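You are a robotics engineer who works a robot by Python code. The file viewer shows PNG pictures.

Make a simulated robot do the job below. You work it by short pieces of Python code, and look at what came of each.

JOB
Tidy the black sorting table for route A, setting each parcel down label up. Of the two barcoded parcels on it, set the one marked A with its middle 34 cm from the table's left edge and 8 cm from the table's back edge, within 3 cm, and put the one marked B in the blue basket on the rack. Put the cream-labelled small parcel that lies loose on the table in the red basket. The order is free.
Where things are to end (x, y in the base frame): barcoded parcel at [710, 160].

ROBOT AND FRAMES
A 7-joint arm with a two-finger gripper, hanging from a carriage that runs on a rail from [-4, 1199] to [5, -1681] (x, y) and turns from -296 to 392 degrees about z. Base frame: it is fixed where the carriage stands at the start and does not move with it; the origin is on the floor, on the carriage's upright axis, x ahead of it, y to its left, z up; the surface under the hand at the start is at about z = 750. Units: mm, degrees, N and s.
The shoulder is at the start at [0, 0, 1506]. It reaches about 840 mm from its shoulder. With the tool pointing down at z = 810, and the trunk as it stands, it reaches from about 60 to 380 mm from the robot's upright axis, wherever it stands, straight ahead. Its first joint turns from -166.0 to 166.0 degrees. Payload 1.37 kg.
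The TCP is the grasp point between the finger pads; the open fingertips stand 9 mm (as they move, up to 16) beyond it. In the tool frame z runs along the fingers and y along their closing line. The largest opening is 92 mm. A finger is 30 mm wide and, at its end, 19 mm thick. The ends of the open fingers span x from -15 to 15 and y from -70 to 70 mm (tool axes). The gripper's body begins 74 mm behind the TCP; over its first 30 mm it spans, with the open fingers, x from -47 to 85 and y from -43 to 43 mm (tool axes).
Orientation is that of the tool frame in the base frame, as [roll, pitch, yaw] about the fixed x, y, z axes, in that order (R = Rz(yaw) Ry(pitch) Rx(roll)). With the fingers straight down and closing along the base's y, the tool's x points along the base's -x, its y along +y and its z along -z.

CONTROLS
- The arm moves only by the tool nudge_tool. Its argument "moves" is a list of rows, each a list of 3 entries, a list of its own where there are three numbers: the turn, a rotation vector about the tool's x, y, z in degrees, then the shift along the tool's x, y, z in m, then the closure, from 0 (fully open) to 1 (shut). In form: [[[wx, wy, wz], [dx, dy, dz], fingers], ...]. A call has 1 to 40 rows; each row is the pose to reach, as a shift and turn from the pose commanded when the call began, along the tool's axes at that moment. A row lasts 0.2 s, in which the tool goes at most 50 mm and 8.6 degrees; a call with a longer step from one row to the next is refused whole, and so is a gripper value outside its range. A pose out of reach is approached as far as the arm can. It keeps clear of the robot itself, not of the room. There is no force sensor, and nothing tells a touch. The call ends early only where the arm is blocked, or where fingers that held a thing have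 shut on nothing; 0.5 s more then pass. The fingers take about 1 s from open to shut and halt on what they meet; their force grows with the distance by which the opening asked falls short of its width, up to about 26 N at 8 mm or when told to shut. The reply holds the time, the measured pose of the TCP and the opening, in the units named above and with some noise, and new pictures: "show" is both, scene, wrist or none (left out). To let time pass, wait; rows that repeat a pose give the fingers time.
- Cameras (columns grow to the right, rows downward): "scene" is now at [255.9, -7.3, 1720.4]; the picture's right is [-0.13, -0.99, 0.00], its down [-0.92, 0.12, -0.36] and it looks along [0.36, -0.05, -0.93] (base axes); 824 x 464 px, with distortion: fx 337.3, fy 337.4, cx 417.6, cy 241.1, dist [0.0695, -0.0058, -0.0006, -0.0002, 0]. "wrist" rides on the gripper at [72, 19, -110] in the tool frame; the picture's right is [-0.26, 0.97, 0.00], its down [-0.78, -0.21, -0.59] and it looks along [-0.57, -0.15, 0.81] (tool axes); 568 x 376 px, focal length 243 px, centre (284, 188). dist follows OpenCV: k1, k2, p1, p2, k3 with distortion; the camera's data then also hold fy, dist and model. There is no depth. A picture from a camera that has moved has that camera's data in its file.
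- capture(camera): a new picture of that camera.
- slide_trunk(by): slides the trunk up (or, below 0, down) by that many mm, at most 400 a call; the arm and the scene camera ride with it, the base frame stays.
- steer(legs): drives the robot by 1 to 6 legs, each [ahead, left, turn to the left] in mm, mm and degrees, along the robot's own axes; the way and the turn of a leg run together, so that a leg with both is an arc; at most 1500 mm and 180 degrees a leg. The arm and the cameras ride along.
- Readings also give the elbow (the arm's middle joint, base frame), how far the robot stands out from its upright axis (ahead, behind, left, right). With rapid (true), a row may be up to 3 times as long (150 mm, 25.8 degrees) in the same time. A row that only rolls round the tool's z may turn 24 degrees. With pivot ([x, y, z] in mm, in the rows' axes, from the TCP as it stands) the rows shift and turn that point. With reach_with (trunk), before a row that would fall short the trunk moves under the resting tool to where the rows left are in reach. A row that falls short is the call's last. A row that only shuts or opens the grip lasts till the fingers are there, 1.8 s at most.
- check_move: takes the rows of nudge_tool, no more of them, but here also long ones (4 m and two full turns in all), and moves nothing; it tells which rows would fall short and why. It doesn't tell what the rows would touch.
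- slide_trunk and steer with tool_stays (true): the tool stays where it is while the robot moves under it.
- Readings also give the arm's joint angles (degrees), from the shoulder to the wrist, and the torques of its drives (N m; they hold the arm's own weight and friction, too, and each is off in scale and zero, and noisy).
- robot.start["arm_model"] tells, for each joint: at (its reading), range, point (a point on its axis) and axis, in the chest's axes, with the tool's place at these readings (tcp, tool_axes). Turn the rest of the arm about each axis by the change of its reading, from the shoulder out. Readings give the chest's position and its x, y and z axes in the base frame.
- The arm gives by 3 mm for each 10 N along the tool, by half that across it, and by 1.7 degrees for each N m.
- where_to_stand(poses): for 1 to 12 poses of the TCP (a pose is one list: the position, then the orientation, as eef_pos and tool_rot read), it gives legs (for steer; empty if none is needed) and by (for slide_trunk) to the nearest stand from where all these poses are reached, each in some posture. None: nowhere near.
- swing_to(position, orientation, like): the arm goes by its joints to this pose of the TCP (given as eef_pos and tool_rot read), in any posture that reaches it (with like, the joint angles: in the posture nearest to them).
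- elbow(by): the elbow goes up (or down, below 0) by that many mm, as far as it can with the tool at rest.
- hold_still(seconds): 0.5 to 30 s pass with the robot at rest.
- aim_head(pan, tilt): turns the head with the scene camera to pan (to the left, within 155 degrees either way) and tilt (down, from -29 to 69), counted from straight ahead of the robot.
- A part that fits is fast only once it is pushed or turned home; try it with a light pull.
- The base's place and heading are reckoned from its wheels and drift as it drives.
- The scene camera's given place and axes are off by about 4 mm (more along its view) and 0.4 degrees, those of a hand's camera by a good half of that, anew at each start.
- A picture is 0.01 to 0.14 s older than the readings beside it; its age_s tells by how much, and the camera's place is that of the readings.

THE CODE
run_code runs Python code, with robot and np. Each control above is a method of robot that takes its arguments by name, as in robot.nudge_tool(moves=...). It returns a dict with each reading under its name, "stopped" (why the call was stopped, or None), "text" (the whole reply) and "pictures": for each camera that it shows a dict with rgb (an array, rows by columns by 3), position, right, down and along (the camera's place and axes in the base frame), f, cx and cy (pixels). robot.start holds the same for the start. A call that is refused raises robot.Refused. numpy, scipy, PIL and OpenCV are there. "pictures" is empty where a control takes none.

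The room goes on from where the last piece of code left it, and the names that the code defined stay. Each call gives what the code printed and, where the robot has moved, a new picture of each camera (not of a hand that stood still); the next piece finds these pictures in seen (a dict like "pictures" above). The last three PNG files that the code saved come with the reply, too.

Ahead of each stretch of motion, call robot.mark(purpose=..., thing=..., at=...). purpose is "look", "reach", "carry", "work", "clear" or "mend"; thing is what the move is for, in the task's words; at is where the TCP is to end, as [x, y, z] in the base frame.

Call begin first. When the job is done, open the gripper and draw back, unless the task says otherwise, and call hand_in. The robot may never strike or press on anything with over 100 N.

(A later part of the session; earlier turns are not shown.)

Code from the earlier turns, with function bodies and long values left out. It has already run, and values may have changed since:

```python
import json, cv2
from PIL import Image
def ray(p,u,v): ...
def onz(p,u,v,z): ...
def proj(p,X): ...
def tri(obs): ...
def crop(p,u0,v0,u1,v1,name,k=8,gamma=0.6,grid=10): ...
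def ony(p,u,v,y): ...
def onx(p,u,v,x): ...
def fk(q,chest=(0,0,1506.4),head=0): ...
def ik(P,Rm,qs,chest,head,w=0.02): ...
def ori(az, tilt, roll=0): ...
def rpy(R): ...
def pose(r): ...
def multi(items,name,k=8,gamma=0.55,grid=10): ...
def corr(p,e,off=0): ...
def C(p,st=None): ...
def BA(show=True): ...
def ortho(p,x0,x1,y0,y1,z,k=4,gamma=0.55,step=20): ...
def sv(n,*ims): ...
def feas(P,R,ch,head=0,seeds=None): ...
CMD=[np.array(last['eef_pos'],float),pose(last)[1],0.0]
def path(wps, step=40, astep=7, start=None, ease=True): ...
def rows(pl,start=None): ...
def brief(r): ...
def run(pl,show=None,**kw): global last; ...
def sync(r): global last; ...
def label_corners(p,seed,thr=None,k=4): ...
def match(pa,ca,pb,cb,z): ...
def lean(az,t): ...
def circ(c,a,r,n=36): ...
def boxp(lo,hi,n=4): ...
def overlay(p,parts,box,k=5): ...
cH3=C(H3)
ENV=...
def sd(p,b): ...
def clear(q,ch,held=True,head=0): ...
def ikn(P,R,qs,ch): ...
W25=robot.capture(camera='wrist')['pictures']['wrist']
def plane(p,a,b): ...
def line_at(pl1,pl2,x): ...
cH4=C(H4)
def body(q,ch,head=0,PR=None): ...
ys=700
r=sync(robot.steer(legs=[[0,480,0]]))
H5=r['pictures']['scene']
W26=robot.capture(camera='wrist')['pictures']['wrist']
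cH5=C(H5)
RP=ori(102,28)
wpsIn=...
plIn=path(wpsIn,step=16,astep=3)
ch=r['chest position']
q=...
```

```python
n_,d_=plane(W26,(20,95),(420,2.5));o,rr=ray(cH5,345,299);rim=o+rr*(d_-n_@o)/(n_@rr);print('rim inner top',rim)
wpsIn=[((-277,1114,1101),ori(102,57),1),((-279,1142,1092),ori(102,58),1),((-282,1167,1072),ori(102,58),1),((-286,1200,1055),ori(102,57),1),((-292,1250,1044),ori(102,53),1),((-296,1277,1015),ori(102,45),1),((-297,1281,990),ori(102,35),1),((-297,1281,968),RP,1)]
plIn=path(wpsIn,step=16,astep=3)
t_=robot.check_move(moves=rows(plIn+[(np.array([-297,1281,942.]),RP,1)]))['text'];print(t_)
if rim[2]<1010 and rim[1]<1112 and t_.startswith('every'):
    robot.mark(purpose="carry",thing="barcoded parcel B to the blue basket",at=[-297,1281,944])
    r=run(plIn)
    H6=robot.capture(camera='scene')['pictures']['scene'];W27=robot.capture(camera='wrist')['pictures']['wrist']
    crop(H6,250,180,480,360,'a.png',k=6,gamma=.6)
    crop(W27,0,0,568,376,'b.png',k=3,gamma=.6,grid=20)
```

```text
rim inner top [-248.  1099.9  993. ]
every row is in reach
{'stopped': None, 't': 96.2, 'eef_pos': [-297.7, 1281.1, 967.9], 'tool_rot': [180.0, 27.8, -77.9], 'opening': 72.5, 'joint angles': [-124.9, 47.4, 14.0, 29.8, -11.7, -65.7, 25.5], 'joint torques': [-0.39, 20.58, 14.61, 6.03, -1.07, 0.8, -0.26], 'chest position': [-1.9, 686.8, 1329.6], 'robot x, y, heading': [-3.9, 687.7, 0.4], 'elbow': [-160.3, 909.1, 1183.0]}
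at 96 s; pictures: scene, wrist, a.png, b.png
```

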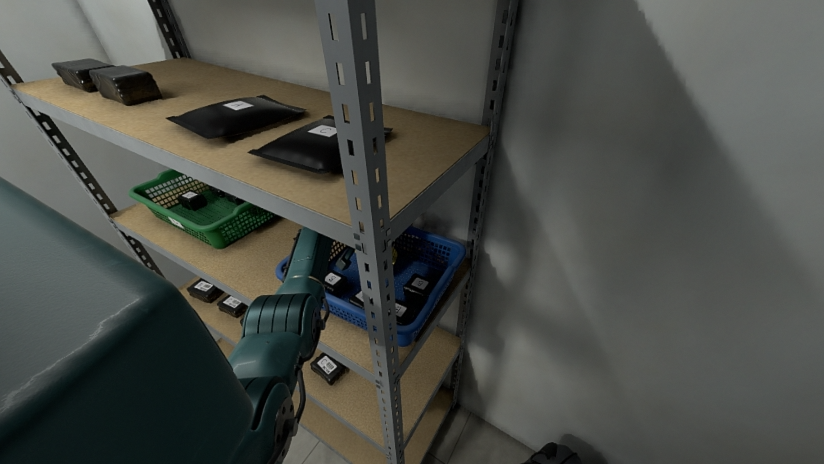

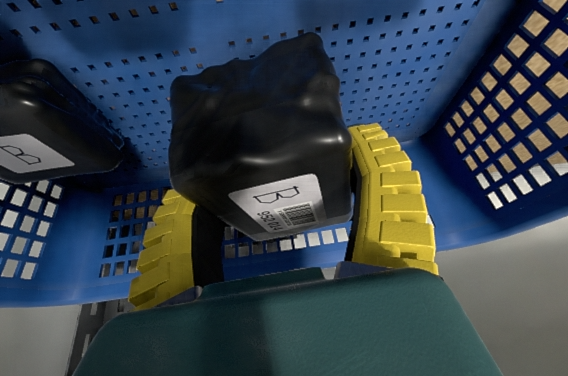

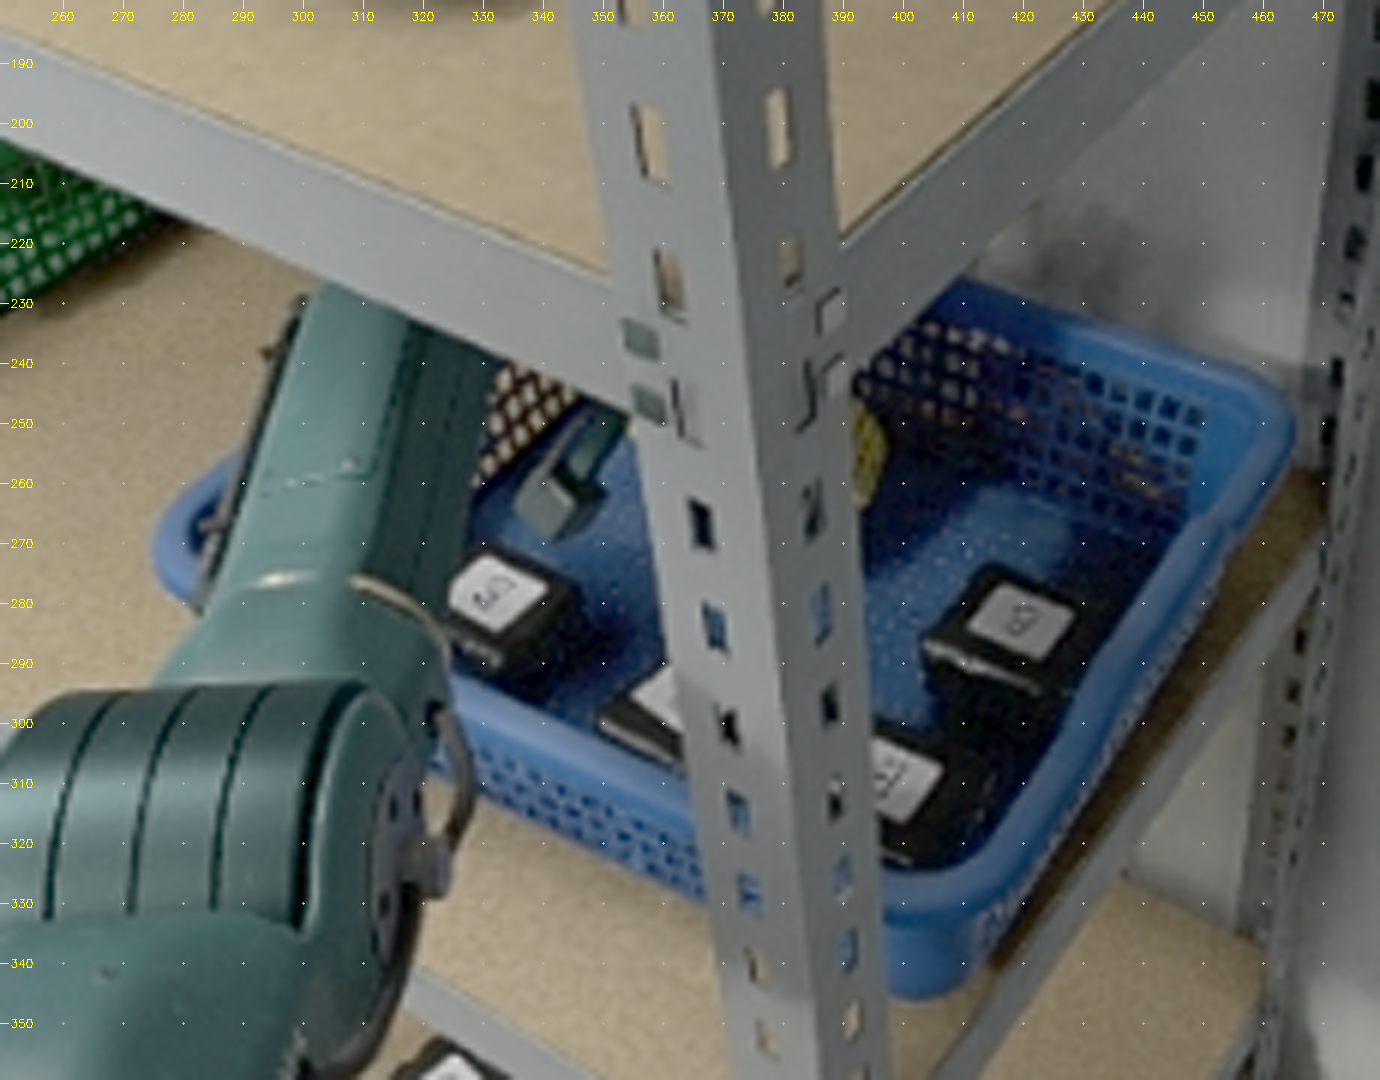

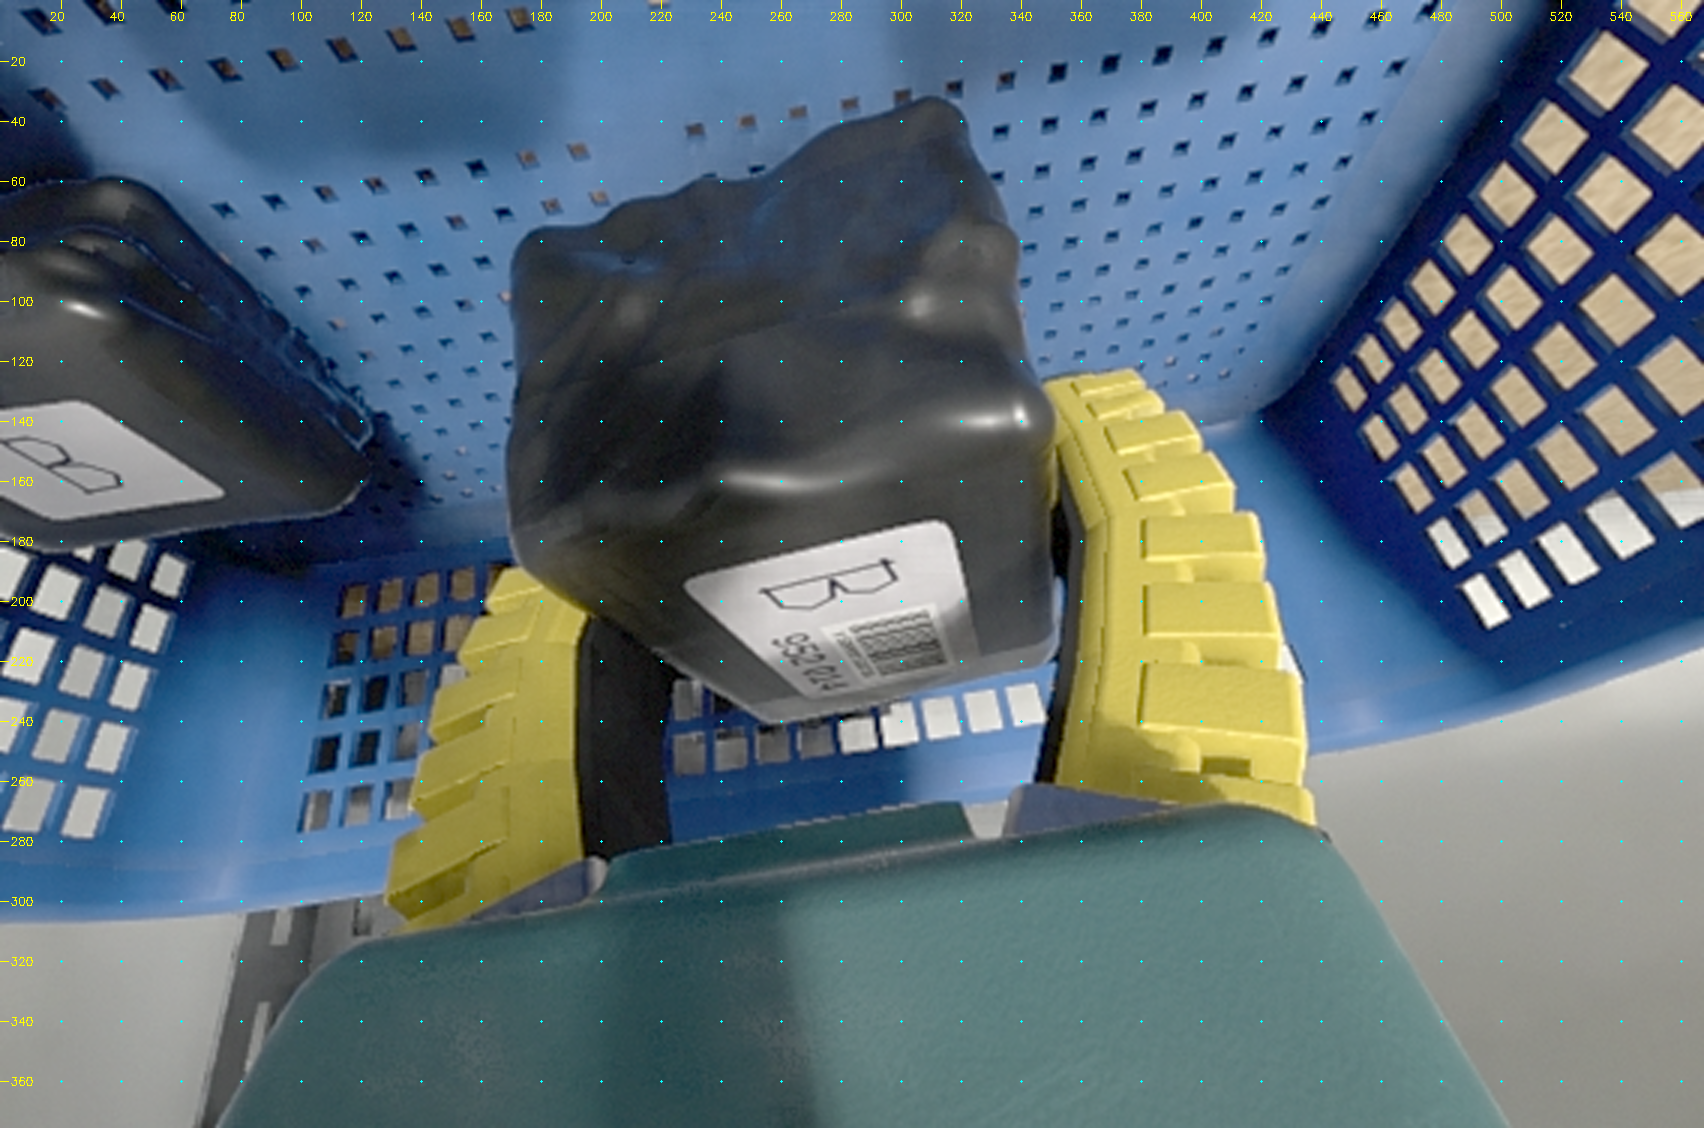

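```python
r=run(path([((-297,1281,944),RP,1)],step=10))
W28=robot.capture(camera='wrist')['pictures']['wrist']
def floor_score(z):
    a=ortho(W27,-410,-350,1215,1300,z,k=3,gamma=1,step=1000).astype(float).mean(2);b=ortho(W28,-410,-350,1215,1300,z,k=3,gamma=1,step=1000).astype(float).mean(2)
    a2=ortho(W27,-235,-185,1215,1290,z,k=3,gamma=1,step=1000).astype(float).mean(2);b2=ortho(W28,-235,-185,1215,1290,z,k=3,gamma=1,step=1000).astype(float).mean(2)
    hp=lambda x:(x-cv2.GaussianBlur(x,(0,0),8)).ravel()
    return round(np.corrcoef(hp(a),hp(b))[0,1],2),round(np.corrcoef(hp(a2),hp(b2))[0,1],2)
for z in range(884,916,2): print(z,floor_score(z))
sv('a.png',ortho(W27,-440,-160,1170,1400,900,k=3),ortho(W28,-440,-160,1170,1400,900,k=3))
```

```text
{'stopped': None, 't': 97.5, 'eef_pos': [-297.0, 1281.0, 942.8], 'tool_rot': [-179.9, 27.8, -77.9], 'opening': 72.5, 'joint angles': [-124.9, 49.2, 10.4, 27.2, -12.2, -61.3, 26.5], 'joint torques': [-0.63, 20.44, 14.92, 6.38, -1.14, 0.93, -0.21], 'chest position': [-1.8, 686.7, 1329.6], 'robot x, y, heading': [-3.9, 687.7, 0.4], 'elbow': [-158.3, 908.4, 1178.9]}
884 (np.float64(-0.03), np.float64(0.05))
886 (np.float64(0.02), np.float64(0.09))
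888 (np.float64(0.08), np.float64(0.14))
890 (np.float64(0.14), np.float64(0.19))
892 (np.float64(0.19), np.float64(0.24))
894 (np.float64(0.21), np.float64(0.27))
896 (np.float64(0.21), np.float64(0.27))
898 (np.float64(0.19), np.float64(0.27))
900 (np.float64(0.15), np.float64(0.24))
902 (np.float64(0.09), np.float64(0.22))
904 (np.float64(0.01), np.float64(0.2))
906 (np.float64(-0.07), np.float64(0.15))
908 (np.float64(-0.12), np.float64(0.09))
910 (np.float64(-0.13), np.float64(0.02))
912 (np.float64(-0.12), np.float64(-0.01))
914 (np.float64(-0.09), np.float64(-0.02))
at 97 s; pictures: scene, wrist, a.png
```

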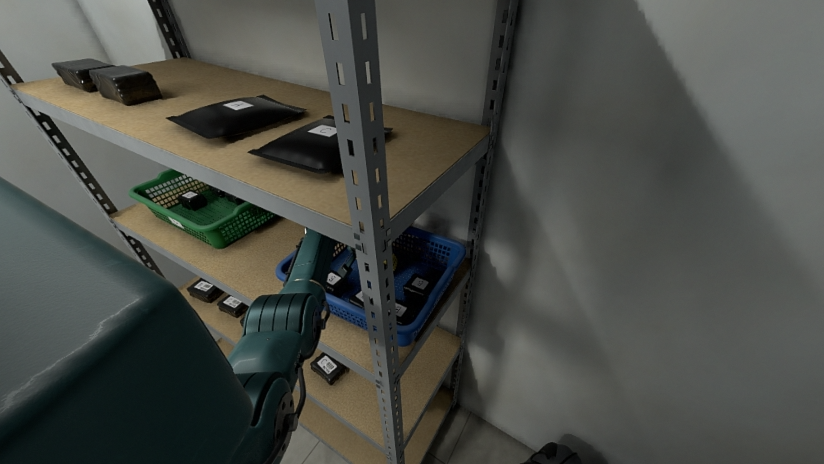

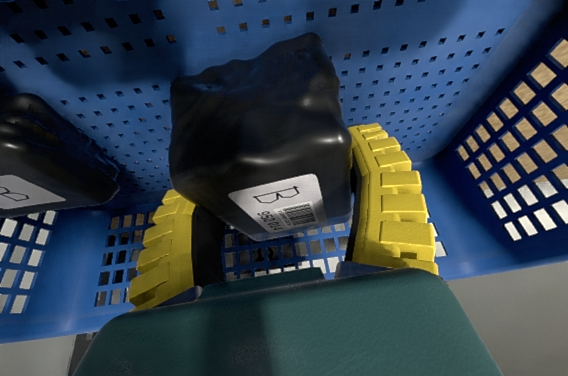

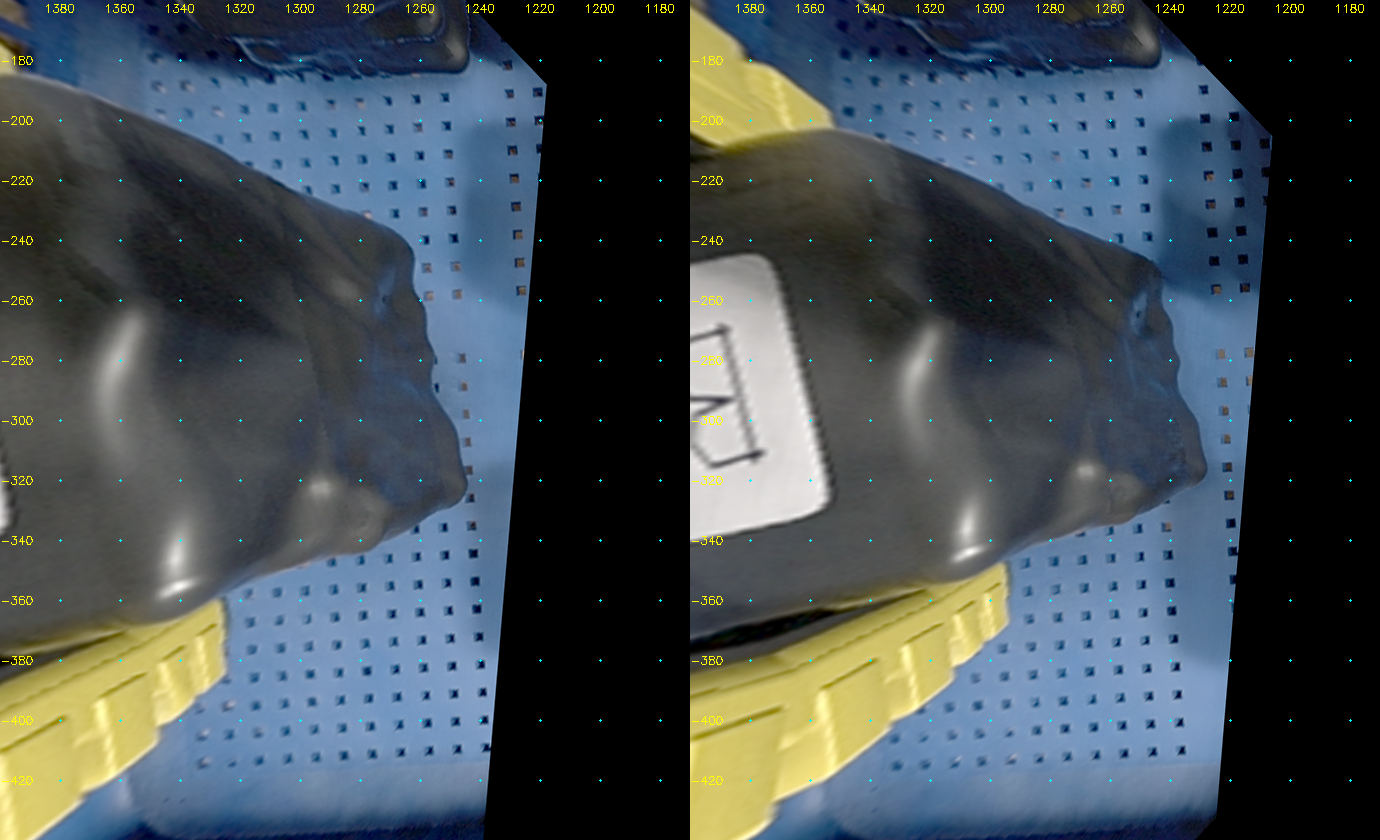

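```python
r=run([(np.array([-297,1281,939.5]),RP,1),(np.array([-297,1281,936.5]),RP,1)],show='wrist');W29=r['pictures']['wrist']
sv('a.png',W28['rgb'],W29['rgb'])
```

```text
{'stopped': None, 't': 98.1, 'eef_pos': [-298.3, 1281.7, 940.4], 'tool_rot': [179.8, 28.1, -78.2], 'opening': 72.4, 'joint angles': [-124.8, 50.2, 9.3, 26.3, -12.1, -60.1, 26.6], 'joint torques': [-0.7, 17.26, 11.19, 3.75, -0.66, 0.73, -0.17], 'chest position': [-2.6, 686.8, 1331.0], 'robot x, y, heading': [-3.9, 687.7, 0.3], 'elbow': [-157.2, 908.1, 1181.2]}
at 98 s; pictures: scene, wrist, a.png
```

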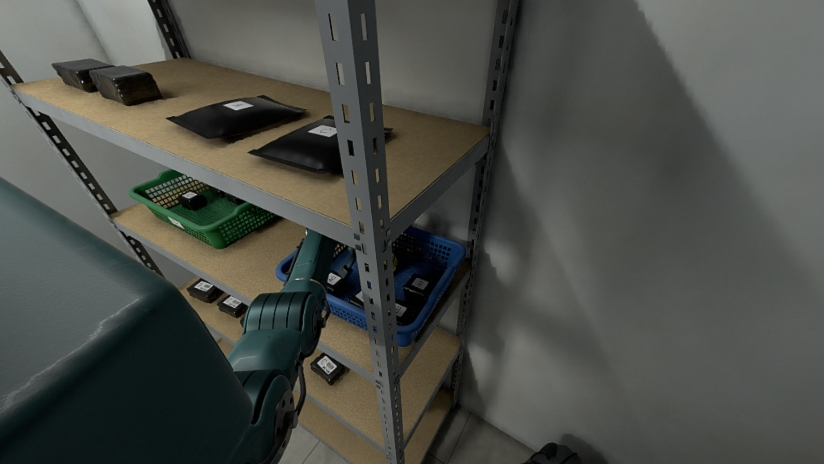

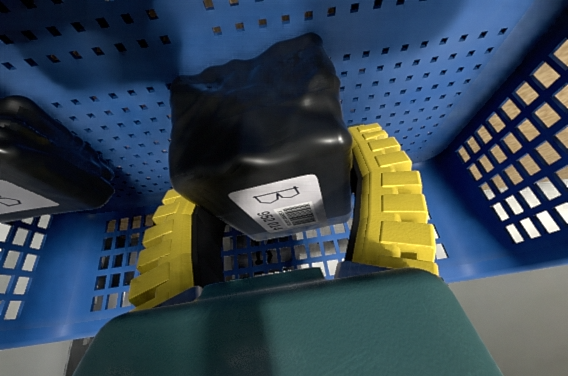

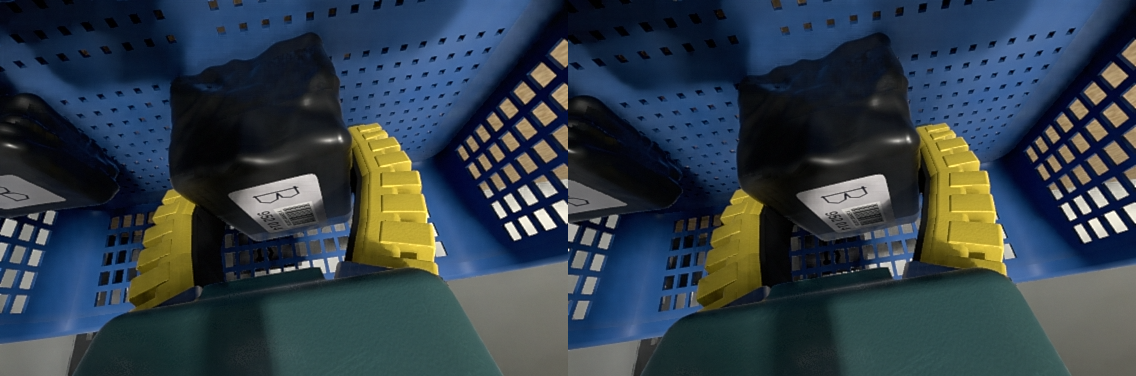

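```python
robot.mark(purpose="clear",thing="barcoded parcel B",at=[-275,1055,1098])
P=np.array([-297.5,1281,938.5])
plOut=[(P,RP,0.0)]*4+path([((-296,1277,972),RP,0),((-296,1276,992),ori(102,35),0),((-295,1272,1015),ori(102,45),0),((-292,1250,1042),ori(102,53),0),((-286,1200,1053),ori(102,57),0),((-282,1165,1068),ori(102,58),0),((-278,1125,1086),ori(102,58),0),((-275,1055,1098),ori(102,56),0)],start=[P,RP,0],step=22,astep=4.5)
t_=robot.check_move(moves=rows(plOut))['text'];print(len(plOut),t_)
if t_.startswith('every'):
    r=run([(CMD[0].copy(),RP,0.0)],show='wrist');W30=r['pictures']['wrist']
    r=run(plOut[4:])
    sv('a.png',W30['rgb'])
```

```text
22 every row is in reach
{'stopped': None, 't': 98.9, 'eef_pos': [-296.6, 1281.2, 936.2], 'tool_rot': [179.8, 28.2, -78.2], 'opening': 91.8, 'joint angles': [-124.8, 49.6, 9.2, 26.5, -12.1, -59.6, 26.8], 'joint torques': [-0.91, 19.22, 13.76, 5.53, -1.07, 0.76, -0.17], 'chest position': [-2.6, 686.7, 1330.8], 'robot x, y, heading': [-3.9, 687.7, 0.4], 'elbow': [-159.2, 909.3, 1175.4]}
{'stopped': None, 't': 103.0, 'eef_pos': [-275.3, 1054.0, 1097.5], 'tool_rot': [179.9, 56.1, -78.1], 'opening': 91.8, 'joint angles': [-150.2, -16.6, 43.0, 97.7, -38.8, -81.8, 38.8], 'joint torques': [-0.19, 7.85, 10.72, 4.41, -1.05, 1.02, -0.27], 'chest position': [-2.6, 686.7, 1330.8], 'robot x, y, heading': [-3.9, 687.7, 0.3], 'elbow': [-50.6, 712.1, 1058.6]}
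at 103 s; pictures: scene, wrist, a.png
```

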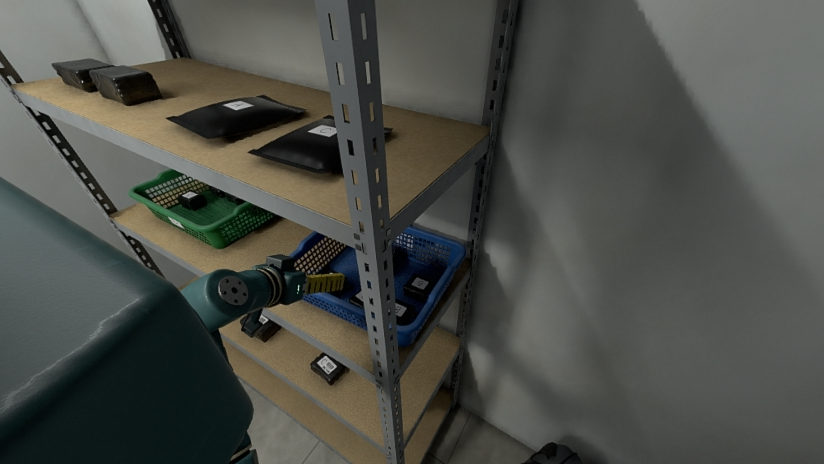

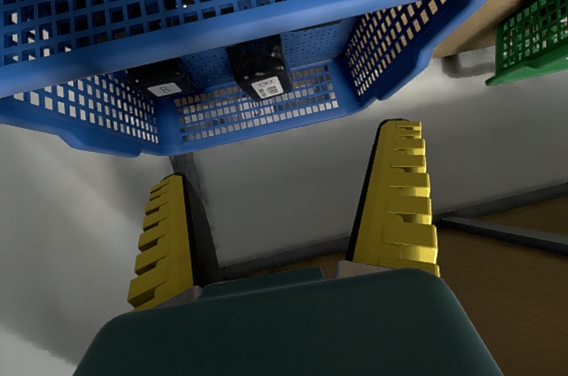

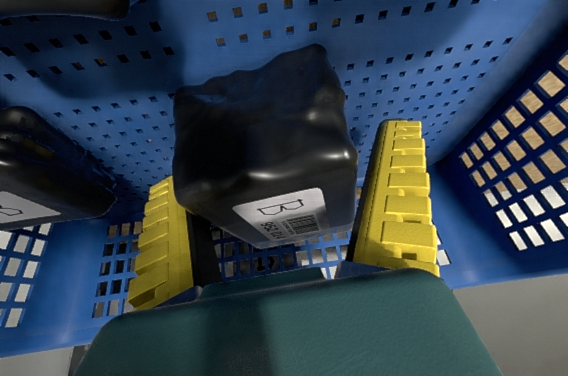

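```python
robot.mark(purpose="clear",thing="rack with the blue basket",at=[-275,834,1098])
r=sync(robot.steer(legs=[[0,-220,0]]))
H7=r['pictures']['scene']
crop(H7,310,150,530,310,'a.png',k=5,gamma=.7,grid=0)
```

```text
{'stopped': None, 't': 104.8, 'eef_pos': [-273.9, 836.9, 1097.7], 'tool_rot': [179.9, 56.1, -78.1], 'opening': 91.8, 'joint angles': [-150.1, -16.5, 43.0, 97.6, -38.8, -81.8, 38.7], 'joint torques': [-0.76, 7.45, 10.86, 4.7, -1.1, 1.02, -0.21], 'chest position': [-2.6, 468.4, 1330.5], 'robot x, y, heading': [1.4, 469.5, 0.4], 'elbow': [-49.2, 494.8, 1058.2]}
at 105 s; pictures: scene, wrist, a.png
```

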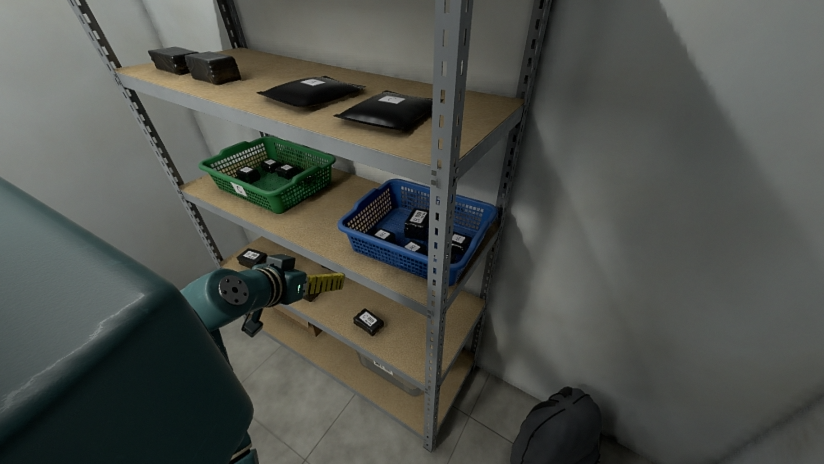

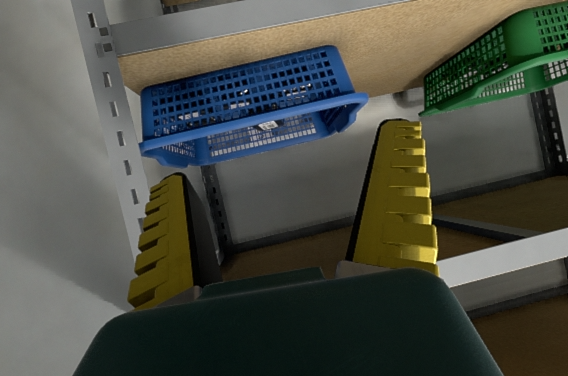

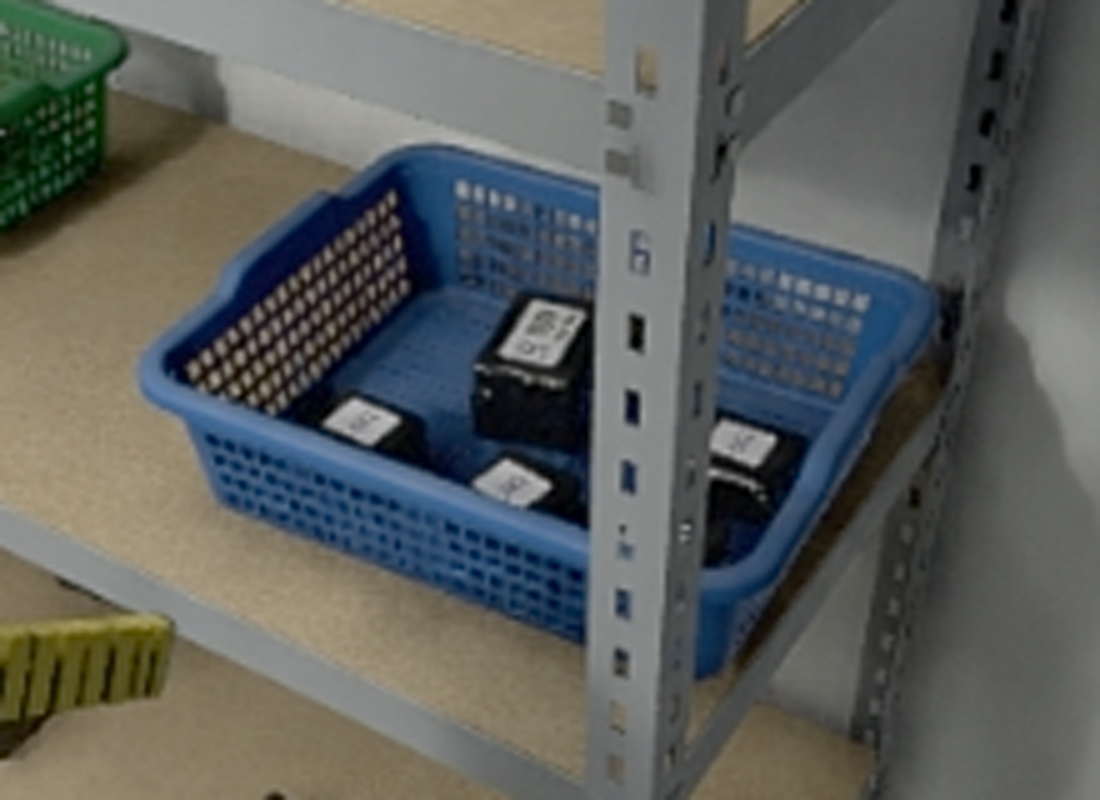

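Request:
hand_in()

```text
Handed in.
```

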